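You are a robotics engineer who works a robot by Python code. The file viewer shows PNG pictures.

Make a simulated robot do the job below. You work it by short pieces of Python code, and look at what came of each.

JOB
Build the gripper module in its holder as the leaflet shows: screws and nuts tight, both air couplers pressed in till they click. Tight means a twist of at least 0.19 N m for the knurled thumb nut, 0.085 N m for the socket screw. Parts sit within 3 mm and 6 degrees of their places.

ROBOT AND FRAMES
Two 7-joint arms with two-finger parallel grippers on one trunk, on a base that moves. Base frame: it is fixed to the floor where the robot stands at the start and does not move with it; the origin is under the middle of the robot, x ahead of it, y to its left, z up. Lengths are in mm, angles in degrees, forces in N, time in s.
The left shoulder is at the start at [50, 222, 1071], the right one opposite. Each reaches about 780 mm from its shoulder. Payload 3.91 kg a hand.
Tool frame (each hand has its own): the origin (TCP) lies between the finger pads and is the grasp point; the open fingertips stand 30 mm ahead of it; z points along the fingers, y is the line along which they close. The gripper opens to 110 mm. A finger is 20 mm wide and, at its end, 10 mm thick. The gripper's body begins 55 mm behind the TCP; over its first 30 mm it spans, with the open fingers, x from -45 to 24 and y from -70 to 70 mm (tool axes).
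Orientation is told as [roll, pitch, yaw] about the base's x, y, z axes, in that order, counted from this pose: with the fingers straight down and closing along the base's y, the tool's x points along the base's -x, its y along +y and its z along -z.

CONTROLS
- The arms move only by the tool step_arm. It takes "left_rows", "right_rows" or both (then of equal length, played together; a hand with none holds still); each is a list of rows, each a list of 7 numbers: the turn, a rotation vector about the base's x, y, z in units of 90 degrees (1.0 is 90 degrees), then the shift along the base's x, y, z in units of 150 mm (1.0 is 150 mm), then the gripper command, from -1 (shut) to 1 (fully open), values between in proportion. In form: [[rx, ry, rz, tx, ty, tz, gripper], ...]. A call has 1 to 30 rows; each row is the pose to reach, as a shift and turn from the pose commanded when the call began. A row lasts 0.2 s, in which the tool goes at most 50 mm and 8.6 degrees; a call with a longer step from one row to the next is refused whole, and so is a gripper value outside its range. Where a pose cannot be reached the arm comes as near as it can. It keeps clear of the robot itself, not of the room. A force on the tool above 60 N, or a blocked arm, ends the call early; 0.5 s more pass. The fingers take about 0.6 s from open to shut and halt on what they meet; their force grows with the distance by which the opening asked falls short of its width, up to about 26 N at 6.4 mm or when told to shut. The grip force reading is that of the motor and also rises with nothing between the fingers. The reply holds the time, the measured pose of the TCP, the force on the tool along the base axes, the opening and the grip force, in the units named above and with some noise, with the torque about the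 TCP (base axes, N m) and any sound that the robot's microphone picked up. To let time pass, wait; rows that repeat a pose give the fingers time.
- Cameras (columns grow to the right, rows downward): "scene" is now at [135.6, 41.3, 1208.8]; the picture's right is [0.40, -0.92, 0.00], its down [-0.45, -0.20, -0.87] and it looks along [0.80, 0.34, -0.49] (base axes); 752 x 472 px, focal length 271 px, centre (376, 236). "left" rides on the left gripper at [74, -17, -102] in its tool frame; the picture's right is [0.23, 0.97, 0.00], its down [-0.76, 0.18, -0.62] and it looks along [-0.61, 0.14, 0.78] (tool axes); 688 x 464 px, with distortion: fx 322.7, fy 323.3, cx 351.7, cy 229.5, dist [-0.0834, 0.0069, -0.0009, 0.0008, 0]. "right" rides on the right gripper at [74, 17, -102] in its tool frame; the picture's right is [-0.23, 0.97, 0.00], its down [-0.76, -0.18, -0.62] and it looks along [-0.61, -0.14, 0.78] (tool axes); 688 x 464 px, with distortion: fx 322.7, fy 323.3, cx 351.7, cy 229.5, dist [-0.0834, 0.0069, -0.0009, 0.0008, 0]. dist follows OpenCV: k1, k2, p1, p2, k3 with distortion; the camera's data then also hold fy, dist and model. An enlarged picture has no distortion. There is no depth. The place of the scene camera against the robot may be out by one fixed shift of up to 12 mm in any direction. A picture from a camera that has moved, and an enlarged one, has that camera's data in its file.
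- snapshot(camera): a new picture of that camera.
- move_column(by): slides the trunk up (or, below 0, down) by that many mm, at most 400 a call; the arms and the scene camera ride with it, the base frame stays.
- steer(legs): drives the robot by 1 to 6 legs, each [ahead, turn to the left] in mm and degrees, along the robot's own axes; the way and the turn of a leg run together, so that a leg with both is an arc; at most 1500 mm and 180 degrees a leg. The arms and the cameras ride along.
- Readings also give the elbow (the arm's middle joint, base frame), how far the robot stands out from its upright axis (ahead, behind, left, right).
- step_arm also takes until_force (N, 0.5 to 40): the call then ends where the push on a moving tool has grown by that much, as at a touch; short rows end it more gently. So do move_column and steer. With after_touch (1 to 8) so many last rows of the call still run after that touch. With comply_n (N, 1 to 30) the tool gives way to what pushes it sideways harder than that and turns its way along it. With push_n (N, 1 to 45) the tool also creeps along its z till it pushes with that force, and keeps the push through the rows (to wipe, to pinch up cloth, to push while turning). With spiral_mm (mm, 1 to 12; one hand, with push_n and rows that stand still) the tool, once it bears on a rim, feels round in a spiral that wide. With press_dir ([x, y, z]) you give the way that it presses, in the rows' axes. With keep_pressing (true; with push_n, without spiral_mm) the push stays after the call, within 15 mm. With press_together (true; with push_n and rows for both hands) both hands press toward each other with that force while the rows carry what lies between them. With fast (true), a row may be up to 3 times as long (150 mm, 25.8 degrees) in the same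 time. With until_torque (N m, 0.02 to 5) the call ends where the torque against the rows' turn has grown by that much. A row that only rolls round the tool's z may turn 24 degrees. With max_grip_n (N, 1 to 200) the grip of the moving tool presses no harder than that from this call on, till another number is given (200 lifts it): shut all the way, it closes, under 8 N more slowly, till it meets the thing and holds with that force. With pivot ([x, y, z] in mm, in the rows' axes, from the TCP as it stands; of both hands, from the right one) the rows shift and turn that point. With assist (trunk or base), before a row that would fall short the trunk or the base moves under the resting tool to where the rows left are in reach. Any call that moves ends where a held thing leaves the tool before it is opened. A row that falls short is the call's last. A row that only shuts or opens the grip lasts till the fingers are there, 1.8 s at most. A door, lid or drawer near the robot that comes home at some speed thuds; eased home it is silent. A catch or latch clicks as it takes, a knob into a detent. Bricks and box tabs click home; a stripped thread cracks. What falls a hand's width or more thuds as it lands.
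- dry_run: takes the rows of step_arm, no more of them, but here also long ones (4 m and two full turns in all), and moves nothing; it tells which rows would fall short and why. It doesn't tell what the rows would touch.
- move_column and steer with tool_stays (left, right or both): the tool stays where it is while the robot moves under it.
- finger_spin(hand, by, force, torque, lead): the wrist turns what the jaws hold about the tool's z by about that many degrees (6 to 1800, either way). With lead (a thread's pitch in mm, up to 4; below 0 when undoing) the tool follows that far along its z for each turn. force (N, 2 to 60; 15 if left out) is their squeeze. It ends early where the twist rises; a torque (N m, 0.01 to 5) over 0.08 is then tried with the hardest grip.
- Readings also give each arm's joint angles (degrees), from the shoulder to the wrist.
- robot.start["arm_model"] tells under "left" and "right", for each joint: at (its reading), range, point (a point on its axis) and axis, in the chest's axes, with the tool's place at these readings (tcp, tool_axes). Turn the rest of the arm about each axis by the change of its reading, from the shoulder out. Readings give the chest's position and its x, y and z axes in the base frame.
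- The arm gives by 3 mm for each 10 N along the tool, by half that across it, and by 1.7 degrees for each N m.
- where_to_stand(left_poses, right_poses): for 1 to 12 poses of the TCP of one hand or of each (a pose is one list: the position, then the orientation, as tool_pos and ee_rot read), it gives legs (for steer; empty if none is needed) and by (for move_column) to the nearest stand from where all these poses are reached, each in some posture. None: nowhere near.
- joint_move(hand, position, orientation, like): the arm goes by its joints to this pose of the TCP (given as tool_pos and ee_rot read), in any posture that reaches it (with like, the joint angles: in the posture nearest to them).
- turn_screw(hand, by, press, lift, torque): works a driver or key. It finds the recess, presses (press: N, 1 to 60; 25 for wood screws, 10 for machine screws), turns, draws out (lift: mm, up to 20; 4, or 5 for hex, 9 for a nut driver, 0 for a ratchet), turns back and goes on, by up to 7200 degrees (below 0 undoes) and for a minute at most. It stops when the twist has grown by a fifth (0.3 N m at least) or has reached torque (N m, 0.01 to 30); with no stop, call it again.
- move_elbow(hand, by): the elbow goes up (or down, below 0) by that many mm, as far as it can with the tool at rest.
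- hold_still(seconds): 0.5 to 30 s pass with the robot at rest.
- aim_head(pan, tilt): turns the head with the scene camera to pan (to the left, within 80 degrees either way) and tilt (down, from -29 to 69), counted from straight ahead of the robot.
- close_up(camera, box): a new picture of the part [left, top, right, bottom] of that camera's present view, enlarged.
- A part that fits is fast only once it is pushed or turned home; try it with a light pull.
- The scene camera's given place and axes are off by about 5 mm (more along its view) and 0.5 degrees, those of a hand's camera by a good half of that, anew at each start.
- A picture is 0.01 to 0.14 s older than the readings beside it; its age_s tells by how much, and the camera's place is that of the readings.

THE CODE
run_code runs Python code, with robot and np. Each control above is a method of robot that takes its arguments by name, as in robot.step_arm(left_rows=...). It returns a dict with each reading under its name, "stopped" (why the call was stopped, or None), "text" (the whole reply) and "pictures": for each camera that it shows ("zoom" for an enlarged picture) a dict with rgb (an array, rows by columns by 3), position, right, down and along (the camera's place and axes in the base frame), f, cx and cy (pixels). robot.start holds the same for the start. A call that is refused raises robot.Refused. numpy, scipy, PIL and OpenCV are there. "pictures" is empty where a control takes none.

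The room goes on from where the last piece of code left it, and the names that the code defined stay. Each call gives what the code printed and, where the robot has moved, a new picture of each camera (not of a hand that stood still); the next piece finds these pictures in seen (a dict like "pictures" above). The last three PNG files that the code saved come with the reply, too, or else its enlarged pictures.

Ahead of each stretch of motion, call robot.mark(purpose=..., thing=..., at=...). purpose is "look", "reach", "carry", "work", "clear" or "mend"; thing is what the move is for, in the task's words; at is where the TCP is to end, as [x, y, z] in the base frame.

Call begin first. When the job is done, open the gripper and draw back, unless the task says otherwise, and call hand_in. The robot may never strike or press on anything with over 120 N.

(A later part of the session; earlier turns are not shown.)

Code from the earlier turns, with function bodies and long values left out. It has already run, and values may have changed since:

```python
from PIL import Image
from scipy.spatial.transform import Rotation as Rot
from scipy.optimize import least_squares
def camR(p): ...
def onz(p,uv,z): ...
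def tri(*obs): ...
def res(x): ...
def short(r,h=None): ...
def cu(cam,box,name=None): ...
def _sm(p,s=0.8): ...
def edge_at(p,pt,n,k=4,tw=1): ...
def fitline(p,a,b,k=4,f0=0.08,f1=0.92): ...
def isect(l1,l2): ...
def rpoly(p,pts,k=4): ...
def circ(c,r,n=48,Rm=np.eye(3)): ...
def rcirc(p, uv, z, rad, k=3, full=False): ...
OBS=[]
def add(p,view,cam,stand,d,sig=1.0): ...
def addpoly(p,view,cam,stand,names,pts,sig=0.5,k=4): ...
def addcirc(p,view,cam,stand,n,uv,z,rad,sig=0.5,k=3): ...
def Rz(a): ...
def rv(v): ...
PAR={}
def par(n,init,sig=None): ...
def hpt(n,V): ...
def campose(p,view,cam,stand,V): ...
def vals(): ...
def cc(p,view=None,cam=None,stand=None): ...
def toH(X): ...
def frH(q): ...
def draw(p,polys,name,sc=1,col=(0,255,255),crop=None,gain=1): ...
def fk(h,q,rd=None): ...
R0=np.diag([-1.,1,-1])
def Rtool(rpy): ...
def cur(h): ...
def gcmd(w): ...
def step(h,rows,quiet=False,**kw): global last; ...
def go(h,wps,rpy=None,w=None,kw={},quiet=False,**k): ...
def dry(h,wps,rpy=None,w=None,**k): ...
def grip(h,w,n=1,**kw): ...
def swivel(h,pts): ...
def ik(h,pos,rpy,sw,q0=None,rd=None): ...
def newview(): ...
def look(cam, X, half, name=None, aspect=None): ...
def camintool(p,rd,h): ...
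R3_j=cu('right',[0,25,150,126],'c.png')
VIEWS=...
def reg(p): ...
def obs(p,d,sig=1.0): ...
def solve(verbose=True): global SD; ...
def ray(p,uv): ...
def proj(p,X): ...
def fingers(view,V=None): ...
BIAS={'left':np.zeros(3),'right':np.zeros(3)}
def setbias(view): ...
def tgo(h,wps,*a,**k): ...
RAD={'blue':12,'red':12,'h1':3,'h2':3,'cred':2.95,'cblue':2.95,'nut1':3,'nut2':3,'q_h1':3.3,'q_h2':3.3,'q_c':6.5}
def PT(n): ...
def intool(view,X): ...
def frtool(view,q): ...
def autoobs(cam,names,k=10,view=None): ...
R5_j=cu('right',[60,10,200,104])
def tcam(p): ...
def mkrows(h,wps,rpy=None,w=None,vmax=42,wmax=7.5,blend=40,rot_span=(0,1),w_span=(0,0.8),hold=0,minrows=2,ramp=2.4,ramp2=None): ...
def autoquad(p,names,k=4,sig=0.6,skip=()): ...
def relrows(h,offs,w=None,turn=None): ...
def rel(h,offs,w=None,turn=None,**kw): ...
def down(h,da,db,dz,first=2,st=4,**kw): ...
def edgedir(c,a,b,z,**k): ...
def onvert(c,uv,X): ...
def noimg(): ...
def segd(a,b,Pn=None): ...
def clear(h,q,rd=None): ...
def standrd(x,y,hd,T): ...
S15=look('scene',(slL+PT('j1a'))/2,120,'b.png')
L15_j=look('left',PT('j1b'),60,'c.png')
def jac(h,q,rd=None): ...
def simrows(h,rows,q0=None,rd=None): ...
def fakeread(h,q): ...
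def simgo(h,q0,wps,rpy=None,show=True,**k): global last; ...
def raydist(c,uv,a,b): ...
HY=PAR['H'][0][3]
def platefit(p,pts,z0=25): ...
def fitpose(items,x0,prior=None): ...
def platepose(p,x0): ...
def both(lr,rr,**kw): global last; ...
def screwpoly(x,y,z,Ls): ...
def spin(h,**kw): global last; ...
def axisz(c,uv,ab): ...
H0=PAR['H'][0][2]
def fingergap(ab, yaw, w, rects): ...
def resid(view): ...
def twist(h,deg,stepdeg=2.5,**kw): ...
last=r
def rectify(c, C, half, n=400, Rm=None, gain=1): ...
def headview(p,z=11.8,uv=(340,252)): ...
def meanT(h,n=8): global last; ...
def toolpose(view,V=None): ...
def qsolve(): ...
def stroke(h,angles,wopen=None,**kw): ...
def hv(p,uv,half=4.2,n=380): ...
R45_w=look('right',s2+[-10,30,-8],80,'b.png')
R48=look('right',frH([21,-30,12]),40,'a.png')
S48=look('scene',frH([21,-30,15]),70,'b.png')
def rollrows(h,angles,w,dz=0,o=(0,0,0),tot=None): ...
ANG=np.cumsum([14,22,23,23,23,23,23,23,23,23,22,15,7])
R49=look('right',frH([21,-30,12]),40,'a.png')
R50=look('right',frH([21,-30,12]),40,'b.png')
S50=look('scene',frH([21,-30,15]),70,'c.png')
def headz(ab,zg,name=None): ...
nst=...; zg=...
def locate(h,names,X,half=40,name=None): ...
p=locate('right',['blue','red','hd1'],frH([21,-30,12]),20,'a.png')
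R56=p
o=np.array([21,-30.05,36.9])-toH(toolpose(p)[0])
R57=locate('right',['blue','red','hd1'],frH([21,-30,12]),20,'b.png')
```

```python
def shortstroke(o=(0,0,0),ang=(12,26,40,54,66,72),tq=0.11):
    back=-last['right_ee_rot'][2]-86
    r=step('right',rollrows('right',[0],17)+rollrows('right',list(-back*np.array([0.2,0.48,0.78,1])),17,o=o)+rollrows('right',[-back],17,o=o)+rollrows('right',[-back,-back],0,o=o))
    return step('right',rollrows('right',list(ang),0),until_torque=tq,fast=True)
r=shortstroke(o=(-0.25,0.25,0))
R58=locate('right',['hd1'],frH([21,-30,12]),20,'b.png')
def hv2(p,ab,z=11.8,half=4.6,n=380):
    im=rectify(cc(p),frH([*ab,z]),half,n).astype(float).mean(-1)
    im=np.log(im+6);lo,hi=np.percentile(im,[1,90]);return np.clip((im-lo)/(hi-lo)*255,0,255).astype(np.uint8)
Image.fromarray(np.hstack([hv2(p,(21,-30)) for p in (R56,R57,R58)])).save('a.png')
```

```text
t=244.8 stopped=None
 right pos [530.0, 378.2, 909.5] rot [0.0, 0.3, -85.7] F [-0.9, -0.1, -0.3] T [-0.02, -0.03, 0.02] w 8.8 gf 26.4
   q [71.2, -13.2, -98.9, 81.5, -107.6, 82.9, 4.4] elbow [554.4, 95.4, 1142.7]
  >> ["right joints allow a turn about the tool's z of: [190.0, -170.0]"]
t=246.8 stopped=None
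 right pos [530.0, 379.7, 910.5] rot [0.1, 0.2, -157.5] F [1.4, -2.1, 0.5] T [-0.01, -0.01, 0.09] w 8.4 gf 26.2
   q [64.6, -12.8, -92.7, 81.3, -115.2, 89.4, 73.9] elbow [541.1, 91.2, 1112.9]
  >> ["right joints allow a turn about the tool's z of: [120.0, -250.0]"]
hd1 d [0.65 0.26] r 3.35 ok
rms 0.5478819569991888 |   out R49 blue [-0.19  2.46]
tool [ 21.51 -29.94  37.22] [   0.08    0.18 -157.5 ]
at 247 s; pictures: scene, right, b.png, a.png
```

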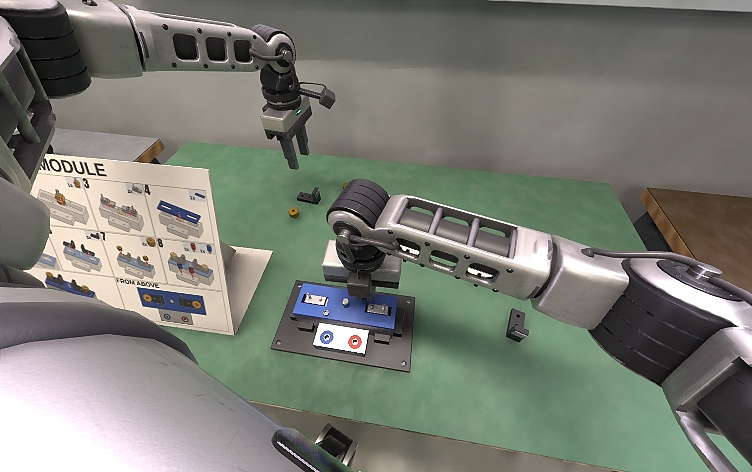

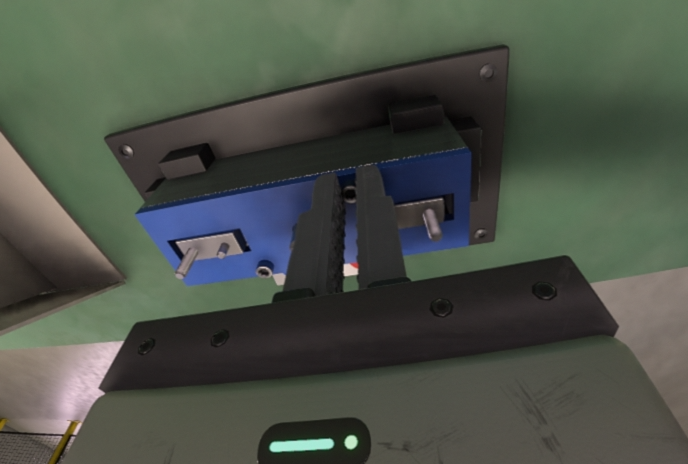

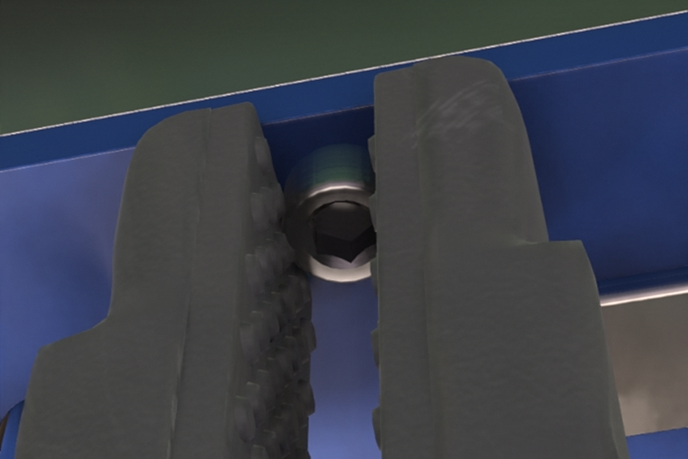

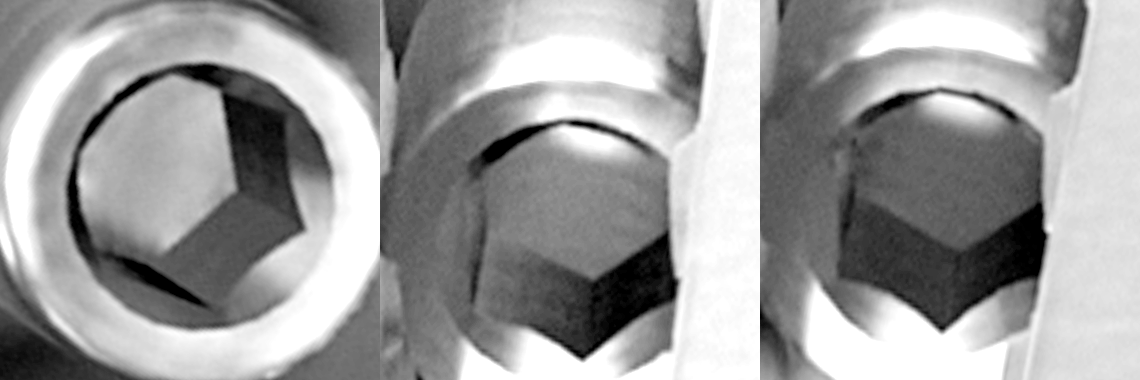

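```python
r=shortstroke(o=(-0.15,0.15,0),ang=(16,33,45),tq=0.105)
R59=locate('right',['hd1'],frH([21,-30,12]),20,'b.png')
Image.fromarray(np.hstack([hv2(p,(21,-30)) for p in (R57,R58,R59)])).save('a.png')
```

```text
t=249.2 stopped=None
 right pos [529.0, 378.1, 910.8] rot [0.2, 0.1, -85.9] F [-1.0, -0.8, -0.5] T [0.01, -0.03, 0.02] w 8.6 gf 26.0
   q [71.5, -13.4, -99.2, 81.6, -107.6, 82.8, 5.1] elbow [554.0, 93.9, 1141.6]
  >> ["right joints allow a turn about the tool's z of: [190.0, -180.0]"]
t=250.3 stopped=stopped in row 3 (right hand): the torque grew by the amount asked; the commanded pose is now the measured one
 right pos [529.1, 377.7, 910.9] rot [0.1, 0.4, -111.9] F [-0.3, -0.2, -0.6] T [0.01, 0.0, -0.06] w 8.4 gf 26.3
   q [68.9, -12.8, -96.6, 81.8, -110.3, 85.3, 30.1] elbow [551.7, 94.5, 1130.2]
  >> ["right joints allow a turn about the tool's z of: [170.0, -200.0]", 'stopped in row 3 (right hand): the torque grew by the amount asked; the commanded pose is now the measured one']
hd1 d [-0.84  0.09] r 3.18 ok
rms 0.5474714884163839 |   out R49 blue [-0.19  2.46]
tool [ 21.27 -29.73  36.96] [   0.11    0.28 -111.89]
at 250 s; pictures: scene, right, b.png, a.png
```

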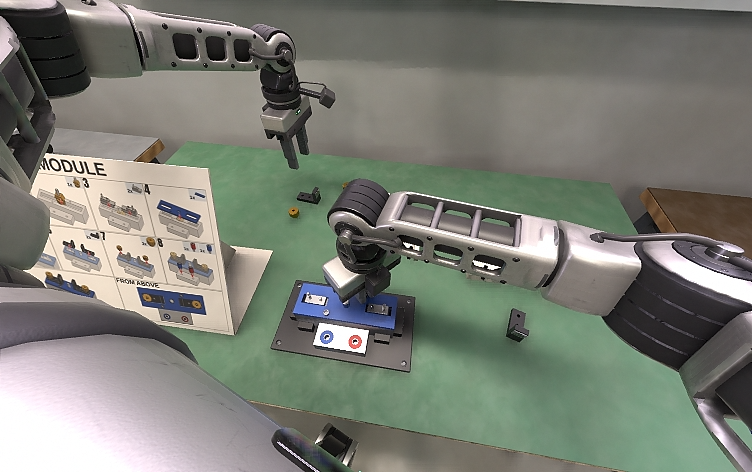

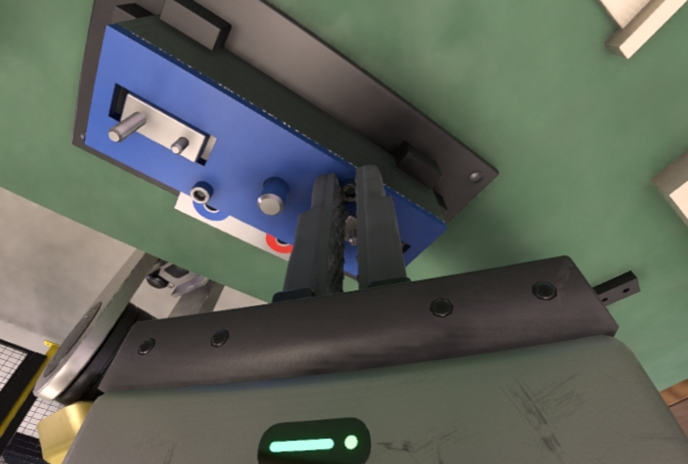

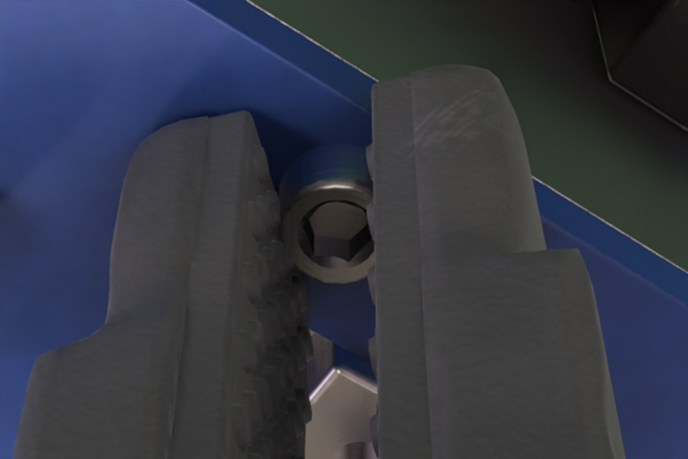

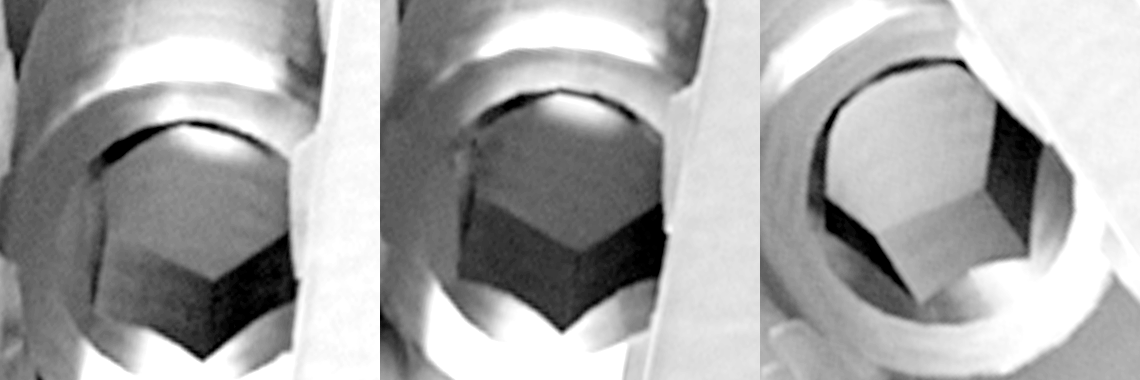

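```python
r=step('right',rollrows('right',[16,32,40,43],0)+rollrows('right',[43],17))
R60=locate('right',['hd1'],frH([21,-30,12]),20,'b.png')
Image.fromarray(np.hstack([hv2(p,(21,-30)) for p in (R58,R59,R60)])).save('a.png')
# jaw measurements from earlier and present pictures
L60=look('left',PT('j1b')+[0,0,8],55,'c.png');reg(L60)
```

```text
t=251.5 stopped=None
 right pos [529.2, 377.6, 909.9] rot [0.1, 0.3, -155.2] F [-0.3, -0.3, 0.2] T [0.02, 0.0, -0.01] w 16.7 gf 0.0
   q [65.4, -12.5, -93.2, 81.8, -114.4, 88.9, 72.1] elbow [542.1, 89.9, 1114.0]
  >> ["right joints allow a turn about the tool's z of: [120.0, -240.0]"]
hd1 d [1.21 0.3 ] r 3.37 ok
rms 0.5469158697606485 |   out R49 blue [-0.19  2.45]
tool [ 20.76 -30.68  36.98] [   0.09    0.28 -155.19]
at 252 s; pictures: scene, right, b.png, a.png, c.png
```

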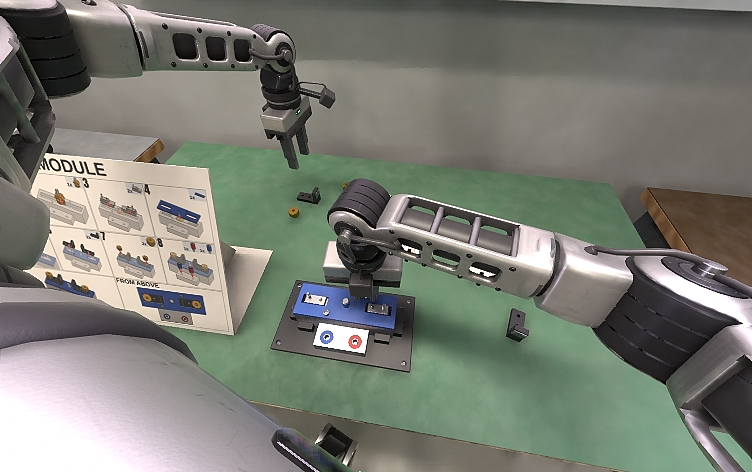

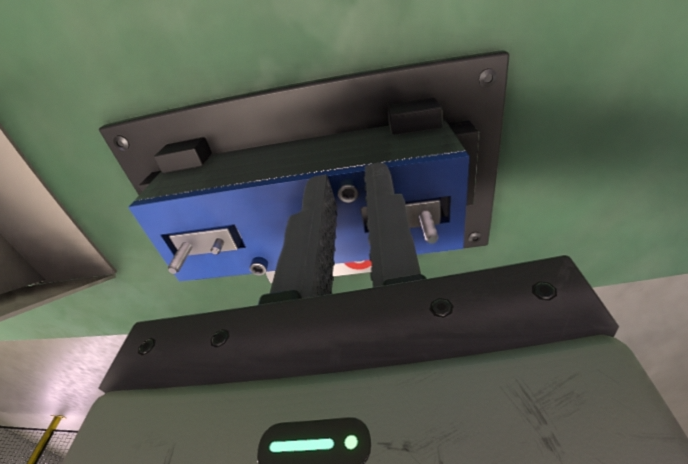

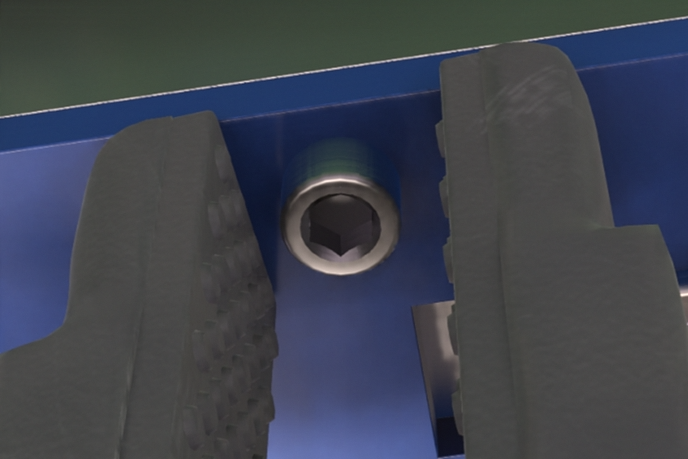

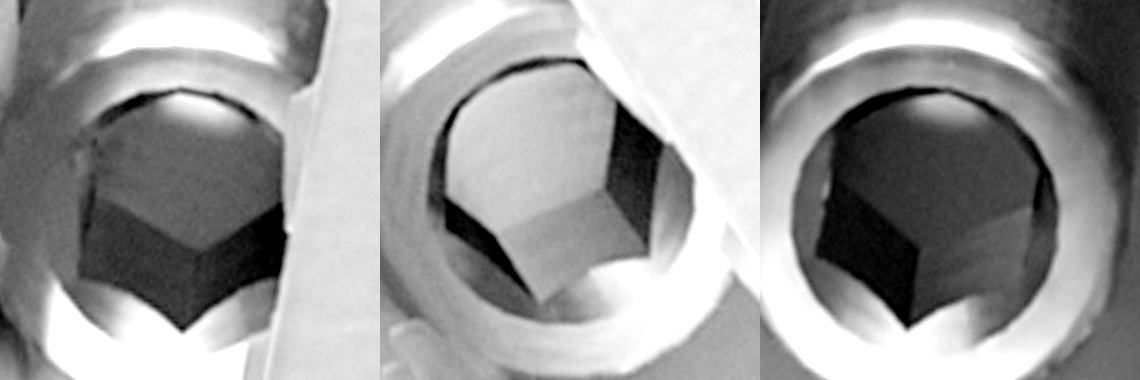

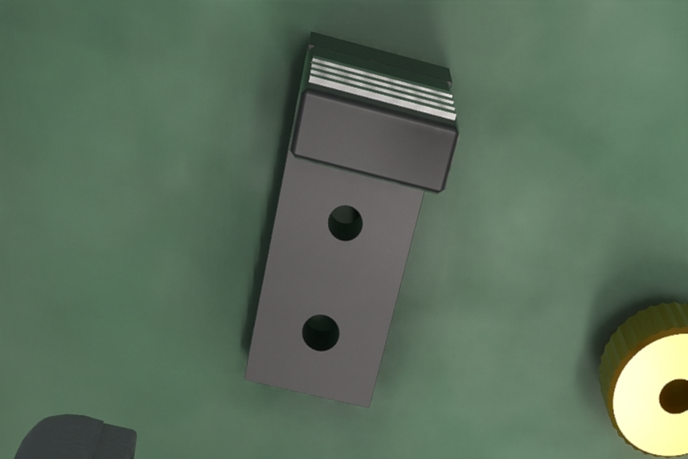

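```python
OBS[:]=[o for o in OBS if not(o[1] in('R48','R49'))]
for v in ('R48','R49'): VIEWS.pop(v,None);PAR.pop('v_'+v,None)
obs(R5_j,{'j2a':(494,342),'j2b':(385,265.5)},1.0);obs(R3_j,{'j2a':(438,320.5),'j2b':(306,257)},1.0);obs(R45_w,{'j2a':(95,394),'j2b':(33,384)},1.0)
obs(L60,{'j1a':(320.5,332.5),'j1b':(345,222.5),'nut1':(676,396.5)},1.0)
qsolve()
for a_,b_ in(('j1a','j1b'),('j2a','j2b')):
    d=PT(b_)-PT(a_);print(PT(a_),PT(b_),np.linalg.norm(d),np.degrees(np.arctan2(d[1],d[0])))
B=cc(L60);zj=PT('j1a')[2]
print(edgedir(B,(245,379),(287,165),zj),edgedir(B,(370,406),(423,196),zj))
print([rcirc(B,u,zj,3.2,3,full=True)[1] for u in [(320.5,332.5),(345,222.5)]])
j1=edgedir(B,(245,379),(287,165),zj)/2+edgedir(B,(370,406),(423,196),zj)/2
C=cc(R5_j);j2=(edgedir(C,(581,336),(310,139),zj)+edgedir(C,(534,433),(272,254),zj))/2;print(j1,j2)
X,e=tri((B,(291,155)),(cc(L15_j),(304,307)),(cc(S15),(649,171)));print('upright top',(X-PT('j1b'))@Rz(j1),e)
print([(onz(B,u,zj)-PT('j1b'))@Rz(j1) for u in [(245,379),(370,406)]])
g1=PT('j1b')+Rz(j1)@[-1,0,0];g1[2]=zj+22.5
g2=PT('j2b')+Rz(j2)@[-1,0,0];g2[2]=PT('j2b')[2]+22.5
print(g1,g2)
ql=simgo('left',None,[g1],[0,0,j1+180],vmax=20)
_mk=mkrows
def mkrows(h,wps,rpy=None,w=None,ccw=None,**k):
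    if ccw is None: return _mk(h,wps,rpy,w,**k)
    # long turn about the upright by ccw degrees
    cy=last[h+'_ee_rot'];rows=_mk(h,wps,[cy[0],cy[1],cy[2]+ccw/2],w,**dict(k,wmax=k.get('wmax',7.5)/2))
    return [[2*r_[0],2*r_[1],2*r_[2]]+r_[3:] for r_ in rows]
turnR=(j2+180-last['right_ee_rot'][2])%360;print(turnR)
wr=[frH([21,-30,90]),frH([*toH(g2)[:2],80]),g2+[0,0,42]]
qr=simgo('right',None,wr,None,ccw=turnR,blend=24,rot_span=(0.1,0.92),wmax=8.3)
```

```text
rms 0.5223050762407769
[714.73 684.06 829.7 ] [719.54 664.6  829.67] 20.046218956063377 -76.11307199541186
[658.83 114.51 828.2 ] [638.57 113.12 827.78] 20.3167877198996 -176.0749630902916
-76.13019642390765 -76.03590853675692
[np.float64(3.3847000024364946), np.float64(3.0001310544379467)]
-76.08305248033228 -176.72204738471606
upright top [16.34 11.64 28.94] [0.07, 0.25, 0.32]
[array([-31.98,  11.84,   0.03]), array([-31.71, -12.11,   0.03])]
[719.3  665.57 852.2 ] [639.57 113.18 850.28]
   [300. 171.  78.] [  93.   57. -115.   69.  -80.   70.  -68.] sw 20 m 32 [164. 129. 204.]
   [300. 172.  39.] [  88.   55. -115.   66.  -79.   65.  -69.] sw 23 m 32 [147. 108. 204.]
   [300. 172.   1.] [  83.   52. -115.   61.  -78.   61.  -71.] sw 25 m 32 [127.  87. 205.]
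   [300. 172. -22.] [  79.   50. -115.   57.  -77.   59.  -72.] sw 27 m 32 [114.  74. 208.]
   [300. 172. -22.] [  79.   50. -115.   57.  -77.   59.  -72.] sw 27 m 32 [114.  74. 208.]
158.47795261528393
   [ 22. -33.  79.] [  69.  -12.  -89.   85. -111.   93.   71.] sw -17 m 11 [549. 271. 242.]
   [ 23. -61.  89.] [  72.   -7.  -89.   91. -108.   93.   55.] sw -15 m 16 [578. 299. 270.]
   [ 24. -93.  88.] [  73.   -1.  -90.   95. -107.   91.   38.] sw -12 m 22 [610. 329. 302.]
   [  25. -124.   87.] [  75.    5.  -91.   99. -106.   90.   21.] sw -10 m 25 [639. 359. 334.]
   [  26. -156.   85.] [  76.   10.  -92.  102. -104.   88.    2.] sw -8 m 27 [661. 389. 365.]
   [  27. -188.   84.] [  77.   16.  -93.  104. -103.   86.  -17.] sw -5 m 29 [675. 420. 397.]
   [  28. -220.   83.] [  79.   21.  -94.  106. -102.   85.  -36.] sw -3 m 30 [682. 450. 429.]
   [  29. -251.   82.] [  80.   26.  -95.  107. -101.   83.  -56.] sw -1 m 32 [683. 481. 461.]
   [  30. -283.   81.] [  81.   31.  -96.  107. -101.   82.  -77.] sw 0 m 33 [683. 511. 492.]
   [  31. -313.   72.] [  81.   35.  -98.  106. -101.   80.  -97.] sw 2 m 35 [683. 539. 521.]
   [  31. -317.   36.] [  78.   34. -101.  103. -104.   75. -110.] sw 3 m 40 [683. 538. 525.]
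   [  31. -317.   19.] [  76.   34. -102.  101. -105.   74. -111.] sw 4 m 41 [683. 536. 525.]
at 252 s; pictures: none, as the robot has not moved
```

```python
g2[2]=852.1
BIAS['left']=np.zeros(3);BIAS['right']=np.zeros(3)
robot.mark(purpose='reach',thing='black jaws, left one first (step 6)',at=g1.tolist())
wr=[frH([21,-30,90]),frH([*toH(g2)[:2],80]),g2+[0,0,20]]
r=both(mkrows('left',[g1+[0,0,18]],[0,0,j1+180],42,vmax=11,ramp=3),mkrows('right',wr,None,42,ccw=turnR,blend=24,rot_span=(0.1,0.88),wmax=8.2,w_span=(0.3,0.8),ramp=3,ramp2=3,vmax=34))
print(clear('left',last['left_joint angles']))
RAD.update(j1a=3.38,j1b=3.0,j2a=3.38,j2b=3.0)
newview();autoobs('left',['j1a','j1b','nut1'],k=12);autoobs('right',['j2a','j2b','cred'],k=16)
L61=look('left',PT('j1b')+[0,0,8],55,'a.png');reg(L61)
R61=look('right',PT('j2b')+[0,0,8],55,'b.png');reg(R61)
autoobs('scene',['blue','red','hd1']);S61=look('scene',frH([0,0,6]),100,'c.png')
qsolve();print(PT('j1a'),PT('j1b'),PT('j2a'),PT('j2b'))
```

```text
every row is in reach
t=256.7 stopped=None
 left pos [717.6, 666.7, 868.8] rot [0.0, 0.1, 103.9] F [0.4, -0.7, 0.1] T [0.01, 0.01, 0.02] w 41.6 gf 0.0
   q [81.4, 51.7, -113.9, 60.2, -78.5, 60.9, -71.2] elbow [462.9, 670.7, 1194.7]
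 right pos [641.2, 112.9, 871.1] rot [0.0, 0.5, 3.6] F [0.1, 1.0, -0.4] T [0.02, -0.06, 0.02] w 41.4 gf 0.1
   q [73.1, 32.8, -101.6, 98.9, -107.5, 72.5, -111.7] elbow [541.8, -139.5, 1154.8]
[122.  82. 204.]
j1a d [ 0.85 -0.15] r 3.37 ok
j1b d [0.76 0.04] r 2.98 ok
nut1 d [ 1.13 -0.06] r 3.32 ok
j2a d [-0.46  1.91] r 3.38 ok
j2b d [14.06 -1.61] r 3.00 REJECTED
cred d [-122.6    -6.65] r 3.13 REJECTED
blue d [-0.12 -0.28] r 11.96 ok
red d [-0.2  -0.33] r 11.94 ok
hd1 d [-1.34 -1.61] r 2.89 REJECTED
rms 0.5202113981335769
[714.8  684.06 829.54] [719.58 664.63 829.63] [659.17 115.16 829.11] [638.72 113.4  828.17]
at 257 s; pictures: scene, right, left, a.png, b.png, c.png
```

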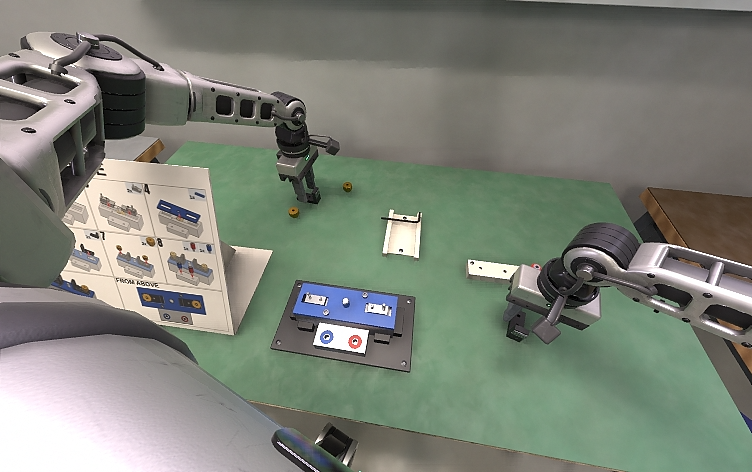

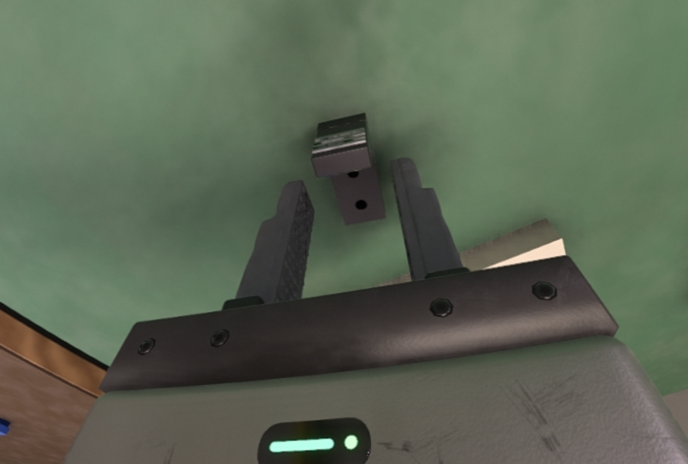

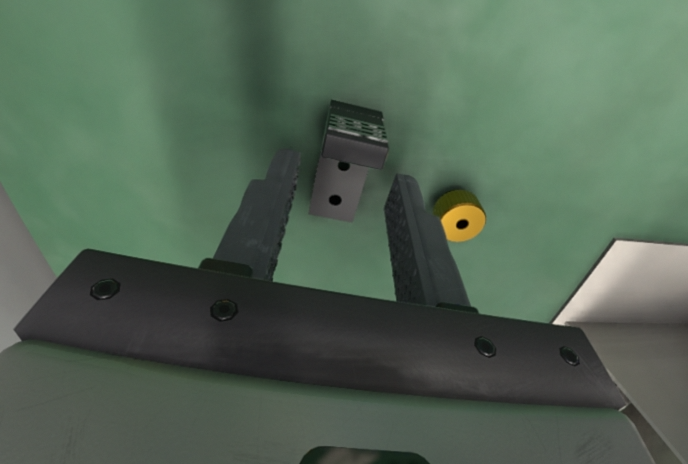

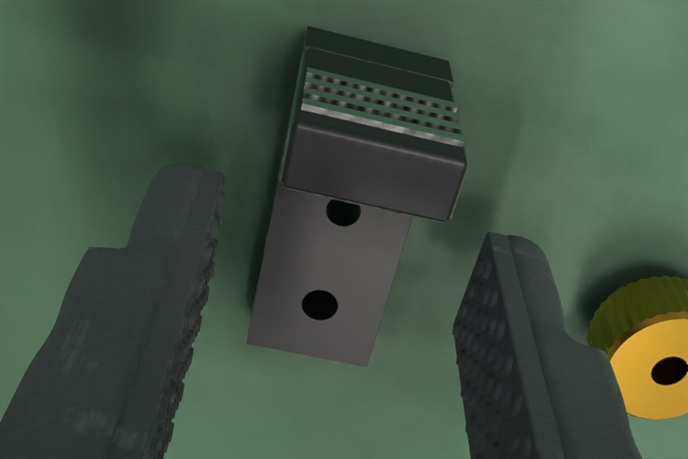

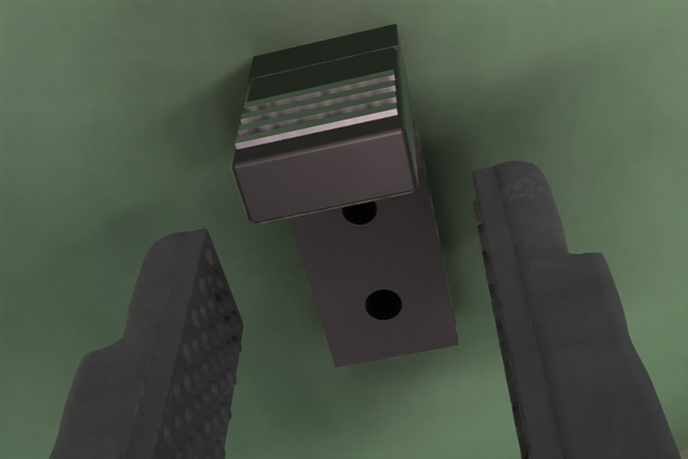

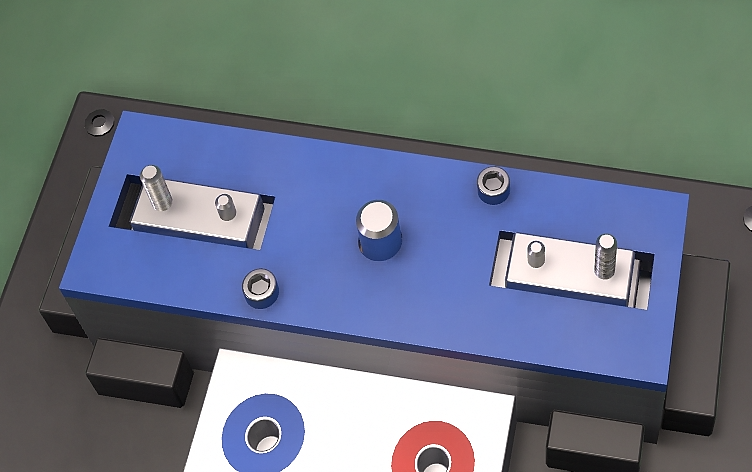

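```python
setbias(L61['view'])
g1=PT('j1b')+Rz(j1)@[-1,0,0];g1[2]=829.6+22.6
r=tgo('left',[g1+[0,0,8],g1],[0,0,j1+180],vmax=9,blend=5)
r=grip('left',0,2)
newview();autoobs('left',['nut1'],k=12);L62=look('left',PT('j1b')+[0,0,8],50,'c.png');reg(L62)
assert 22<r['left_gripper_width']<24.6
BIAS['left']=np.array([-0.3,-0.3,0.1])
wp=[g1+[0,0,90],frH([190,70,95]),frH([0.3,47,95]),frH([0.3,47,67])]
qs=simgo('left',None,wp,[0,0,HY+90],blend=60,rot_span=(0.1,0.9))
assert min(clear('left',q).min() for q in qs)>66
robot.mark(purpose='carry',thing='left jaw onto the stud and pin of the left slider',at=frH([0,47,41]).tolist())
r=tgo('left',wp,[0,0,HY+90],blend=60,rot_span=(0.1,0.9),vmax=32,ramp=6,ramp2=5,hold=1)
if not r['stopped']:
    L63=locate('left',['blue','red','hd1'],frH([0,52,35]),50,'a.png')
    autoobs('scene',['blue','red']);S63=look('scene',frH([0,45,25]),70,'b.png');qsolve()
```

```text
bias left [-0.02  0.55  0.45]
t=257.7 stopped=None
 left pos [721.8, 664.7, 852.1] rot [0.1, 0.1, 103.8] F [-0.2, 0.6, -1.0] T [0.03, 0.04, -0.04] w 41.6 gf 0.1
   q [78.8, 49.6, -113.5, 57.0, -77.7, 59.5, -72.2] elbow [470.5, 662.8, 1187.0]
  >> ["left joints allow a turn about the tool's z of: [100.0, -250.0]"]
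t=258.9 stopped=None
 left pos [721.8, 664.7, 852.0] rot [0.1, 0.1, 103.8] F [0.3, -0.9, 0.5] T [-0.01, -0.02, -0.02] w 23.3 gf 26.2
   q [78.8, 49.6, -113.5, 57.0, -77.7, 59.4, -72.2] elbow [470.5, 662.8, 1187.0]
  >> ["left joints allow a turn about the tool's z of: [100.0, -250.0]"]
nut1 d [0.36 0.88] r 3.34 ok
   [300. 171.  30.] [  86.   54. -114.   65.  -80.   65.  -69.] sw 22 m 33 [140. 101. 204.]
   [256. 133.  79.] [  95.   60. -115.   85.  -85.   70.  -53.] sw 17 m 32 [171. 122. 177.]
   [192.  83.  91.] [  98.   62. -116.  103.  -90.   71.  -34.] sw 15 m 31 [180. 124. 163.]
   [113.  62.  95.] [ 100.   65. -117.  121.  -96.   72.  -16.] sw 13 m 23 [185. 129. 157.]
   [32. 52. 94.] [  98.   66. -119.  138. -104.   74.    2.] sw 12 m 6 [183. 145. 158.]
   [-1. 48. 67.] [  93.   64. -122.  142. -113.   71.   10.] sw 13 m 2 [167. 138. 160.]
   [-1. 48. 67.] [  93.   64. -122.  142. -113.   71.   10.] sw 13 m 2 [167. 138. 160.]
t=263.1 stopped=None
 left pos [481.5, 443.3, 939.9] rot [0.1, -0.2, 110.6] F [-0.7, -0.9, 0.0] T [-0.01, -0.05, 0.01] w 23.3 gf 26.1
   q [94.7, 63.0, -123.9, 141.4, -112.7, 70.4, 10.7] elbow [417.1, 705.1, 1235.0]
  >> ["left joints allow a turn about the tool's z of: [190.0, -160.0]"]
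blue d [-0.44 -0.5 ] r 11.89 ok
red d [-0.63 -0.25] r 11.87 ok
hd1 d [ 0.48 -0.88] r 3.37 ok
rms 0.5893265729250438 |   out L59 hd1 [3.64 4.8 ]
tool [-0.95 48.06 66.75] [  0.02  -0.24 110.66]
blue d [-0.1 -0.2] r 11.94 ok
red d [-0.19 -0.27] r 11.93 ok
rms 0.5883197389962198 |   out L59 hd1 [3.64 4.8 ]
at 263 s; pictures: scene, left, c.png, a.png, b.png
```

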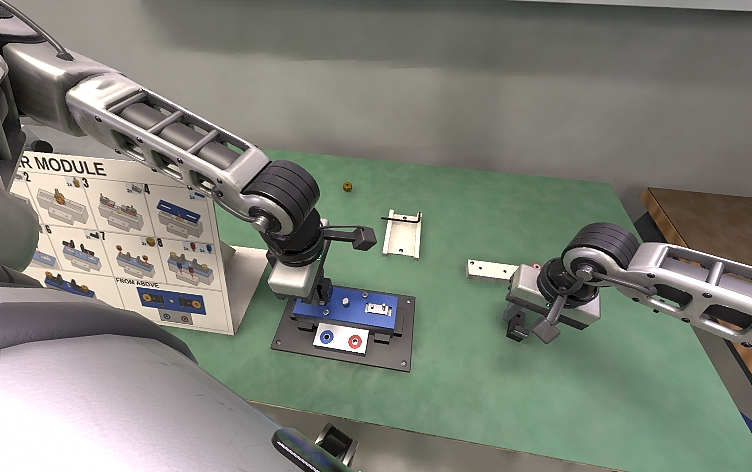

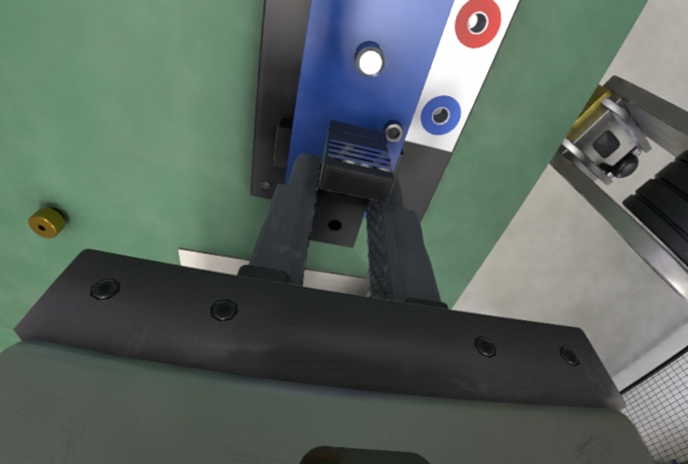

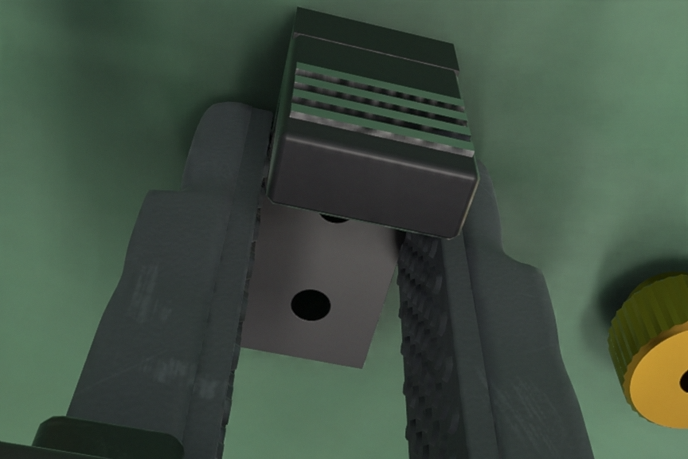

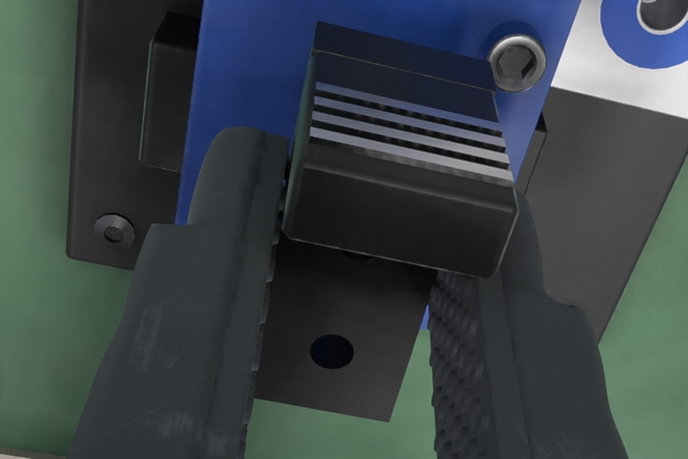

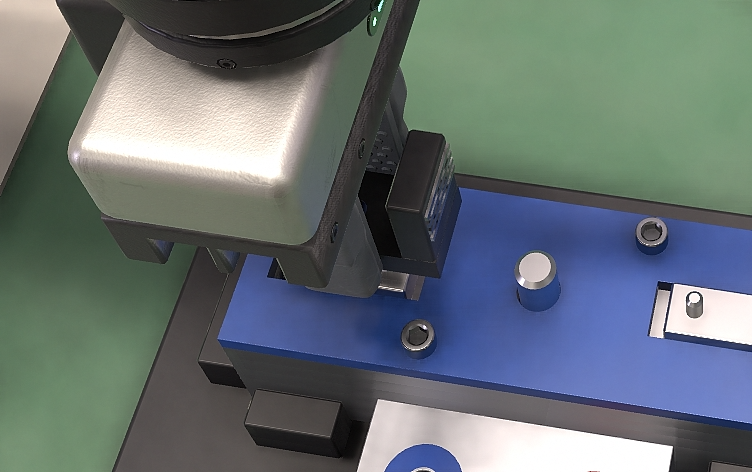

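```python
OBS[:]=[o for o in OBS if not(o[1]==L63['view'] and o[4]=='hd1')]
obs(L63,{'hd1':(517,64),'sc_bl':(113,233)},1.5);obs(S63,{'hd1':(417,335)},0.8);obs(S61,{'hd1':(259,285.5)},0.8)
qsolve();H0=PAR['H'][0][2]
A=cc(S61);STUD={}
for n,uv,z,rad in [('studL',(149,171),28.3,2.05),('pinL',(223,201),16.6,1.6),('studR',(607,241),28.3,2.05),('pinR',(536,248),16.6,1.6)]:
    q,rr,C=rcirc(A,uv,H0+z,rad,2,full=True);STUD[n]=toH(C);print(n,toH(C),round(rr,2))
print('boss',[toH(onz(A,u,H0+8.2)) for u in [(131,223),(246,240),(259,194),(506,282),(627,301),(632,252)]])
JM={'hole':(-20,0,0),'r+':(-32,12,0),'r-':(-32,-12,0),'f+':(26,12,0),'f-':(26,-12,0),'b+':(26,12,10),'b-':(26,-12,10)}
def jawfit(p,pts):
    T=tcam(p)
    def f(x): return np.concatenate([proj(T,x[:3]+rv(x[3:])@np.array(JM[n],float))[0]-uv for n,uv in pts.items()]+[[x[3]/0.3,x[4]/0.5]])
    o=least_squares(f,[1,0,22.6,0,0,0]);x=o.x;print('jaw in tool',x,o.fun.round(1))
    return [toH(frtool(p,x[:3]+rv(x[3:])@np.array(m,float))) for m in [(-20,0,10),(0,0,10)]]
jawfit(L62,{'hole':(310.5,305),'r+':(363,368),'f-':(292,33),'f+':(460,71),'b-':(297,7),'b+':(455,44)})
print(jawfit(L63,{'hole':(332,351.5),'r+':(390,421),'f-':(311,50),'f+':(496,90),'b-':(318,21)}),toH(toolpose(L63)[0]))
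A=cc(S63);print([toH(onz(A,u,H0+34.2)) for u in [(441,278),(462,199)]])
```

```text
rms 0.5225109835002095
studL [ 0.64 65.88 28.3 ] 2.0
pinL [ 0.47 45.89 16.6 ] 1.48
studR [  0.23 -66.66  28.3 ] 1.99
pinR [  0.4  -46.58  16.6 ] 1.49
boss [array([-7.18, 72.92,  8.2 ]), array([-7.04, 38.08,  8.2 ]), array([ 7.65, 38.19,  8.2 ]), array([ -7.8 , -39.22,   8.2 ]), array([ -7.98, -74.36,   8.2 ]), array([  6.9, -73.9,   8.2])]
jaw in tool [-0.4  -0.05 22.92 -0.05  0.39 -0.13] [ 0.5  0.1 -0.1  0.4  0.8 -0.3 -0.2  0.4 -0.2 -0.4 -0.9 -0.2 -0.2  0.8]
jaw in tool [-0.71  0.02 23.74 -0.05 -0.09 -0.26] [ 0.7 -0.5  0.1  0.3  1.  -1.  -0.   1.3 -1.7 -0.  -0.2 -0.2]
[array([-0.71, 68.75, 33.13]), array([-0.64, 48.75, 33.01])] [-0.58 47.88 66.74]
[array([-12.55,  22.15,  34.2 ]), array([11.77, 22.41, 34.2 ])]
at 263 s; pictures: none, as the robot has not moved
```

```python
setbias(L63['view'])
r=rel('left',[[0.95,-2.6,-0.5]]+[[0.95,-2.6,-z] for z in np.linspace(2.5,27.5,9)],until_force=6)
L64=locate('left',['blue','red'],frH([0,52,18]),50,'a.png')
autoobs('scene',['blue','red']);S64=look('scene',frH([0,45,15]),70,'b.png');qsolve()
```

```text
bias left [0.15 0.48 0.35]
t=266.0 stopped=stopped in row 10 (left hand): the force on the tool changed by as much as was asked; the commanded pose now lies on the row's line, as far along as the tool got
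 left pos [482.6, 440.5, 915.4] rot [0.1, -0.2, 110.6] F [-0.3, 0.6, 0.3] T [0.0, 0.0, 0.03] w 23.3 gf 26.3
   q [90.2, 60.6, -124.9, 138.5, -117.3, 67.9, 12.2] elbow [426.8, 699.9, 1219.9]
  >> ["left joints allow a turn about the tool's z of: [190.0, -160.0]", "stopped in row 10 (left hand): the force on the tool changed by as much as was asked; the commanded pose now lies on the row's line, as far along as the tool got"]
blue d [0.17 0.48] r 11.98 ok
red d [0.07 0.29] r 11.97 ok
rms 0.5218386289831917
tool [ 0.08 44.79 41.64] [  0.03  -0.21 110.57]
blue d [-0.11 -0.14] r 11.94 ok
red d [-0.19 -0.24] r 11.93 ok
rms 0.5210065078036642
at 266 s; pictures: scene, left, a.png, b.png
```

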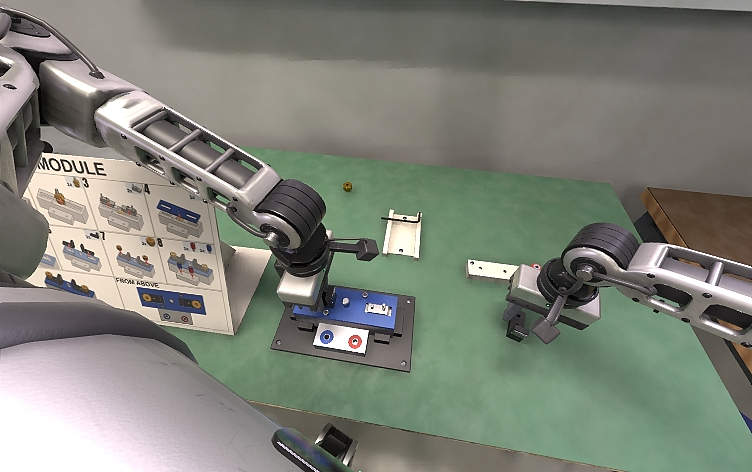

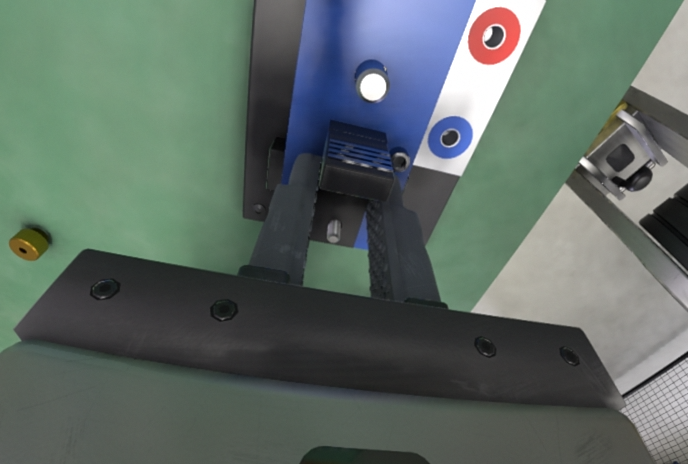

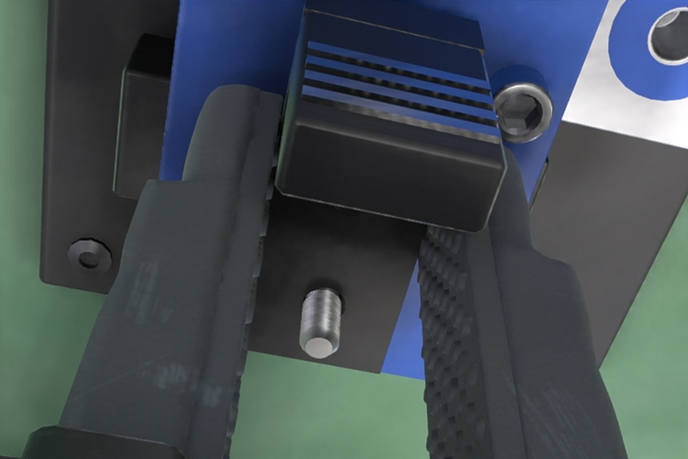

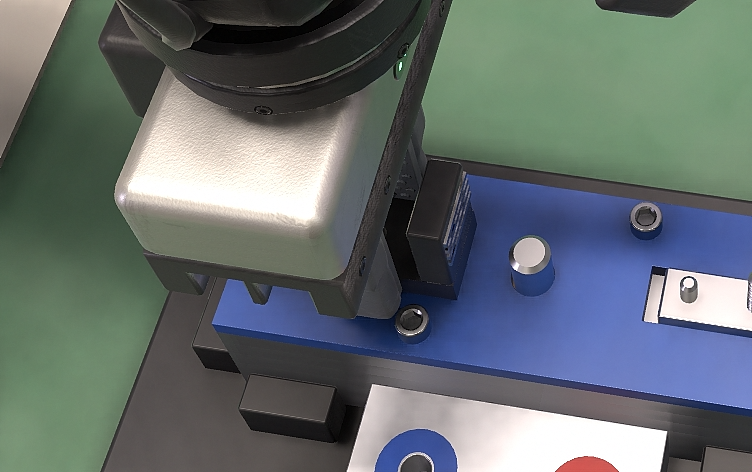

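```python
sb=toH(onz(cc(L64),(319,348),H0+28.3));print('stud',sb)
db=67.1-(sb[1]+toH(toolpose(L64)[0])[1]+20.5)/2;print(db);assert 0<db<2.5
r=rel('left',[[0,db/2,0],[0,db,0],[0,db,0]],quiet=True)
robot.mark(purpose='clear',thing='left jaw, seated',at=frH([0,47,95]).tolist())
r=grip('left',38,quiet=True)
# left hand to wait over the first nut
n1=PT('nut1').copy()
for y in (150,170):
    for pos in (n1+[0,0,20],frH([0,67,67])):
        q,e,m=ik('left',pos,[0,0,y],25);print(y,q.round(0),round(m),clear('left',q))
BIAS['left']=np.zeros(3)
wl=[frH([0,47,108]),frH([170,80,115]),n1+[0,0,130]]
ql=simgo('left',None,wl,[0,0,110],blend=30)
ql2=simgo('left',ql[-1],[n1+[0,0,20]],vmax=20)
newview();autoobs('right',['j2a'],k=12);R65=look('right',PT('j2b')+[0,0,8],55,'b.png');reg(R65)
L65=look('left',frH([0,52,18]),50,'a.png')
```

```text
stud [ 0.34 66.01 28.28]
1.450377561540165
  >> ["left joints allow a turn about the tool's z of: [190.0, -160.0]"]
  >> ["left joints allow a turn about the tool's z of: [190.0, -160.0]"]
150 [  83.   63. -117.   80.  -87.   57.  -15.] 30 [145.  59. 142.]
150 [ 113.   61. -145.  143. -112.   61.   50.] 1 [212. 152. 141.]
170 [  83.   63. -117.   80.  -87.   57.    5.] 30 [145.  59. 142.]
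170 [ 113.   61. -145.  143. -112.   61.   70.] 1 [212. 152. 141.]
   [ 3. 48. 93.] [  99.   65. -121.  143. -107.   74.    8.] sw 12 m 1 [182. 153. 162.]
   [ 80.  63. 111.] [ 103.   68. -118.  130.  -97.   75.  -10.] sw 12 m 14 [194. 144. 152.]
   [161.  82. 114.] [ 103.   65. -117.  112.  -91.   74.  -26.] sw 13 m 30 [193. 136. 148.]
   [211. 147. 103.] [ 102.   69. -118.   99.  -88.   73.  -43.] sw 14 m 29 [193. 123. 130.]
   [238. 192.  95.] [ 100.   70. -118.   90.  -86.   72.  -54.] sw 16 m 29 [191. 123. 139.]
   [238. 192.  95.] [ 100.   70. -118.   90.  -86.   72.  -54.] sw 16 m 29 [191. 123. 139.]
   [238. 191.  70.] [  97.   69. -119.   88.  -86.   68.  -54.] sw 18 m 28 [183. 108. 139.]
   [238. 191.  31.] [  92.   66. -120.   85.  -86.   62.  -54.] sw 22 m 27 [169.  85. 139.]
   [238. 191.  -6.] [  87.   63. -121.   81.  -86.   56.  -55.] sw 26 m 26 [153.  66. 140.]
   [238. 191. -14.] [  86.   63. -121.   80.  -85.   55.  -55.] sw 27 m 26 [149.  62. 142.]
j2a d [-1.25  0.11] r 3.35 ok
at 267 s; pictures: scene, left, b.png, a.png
```

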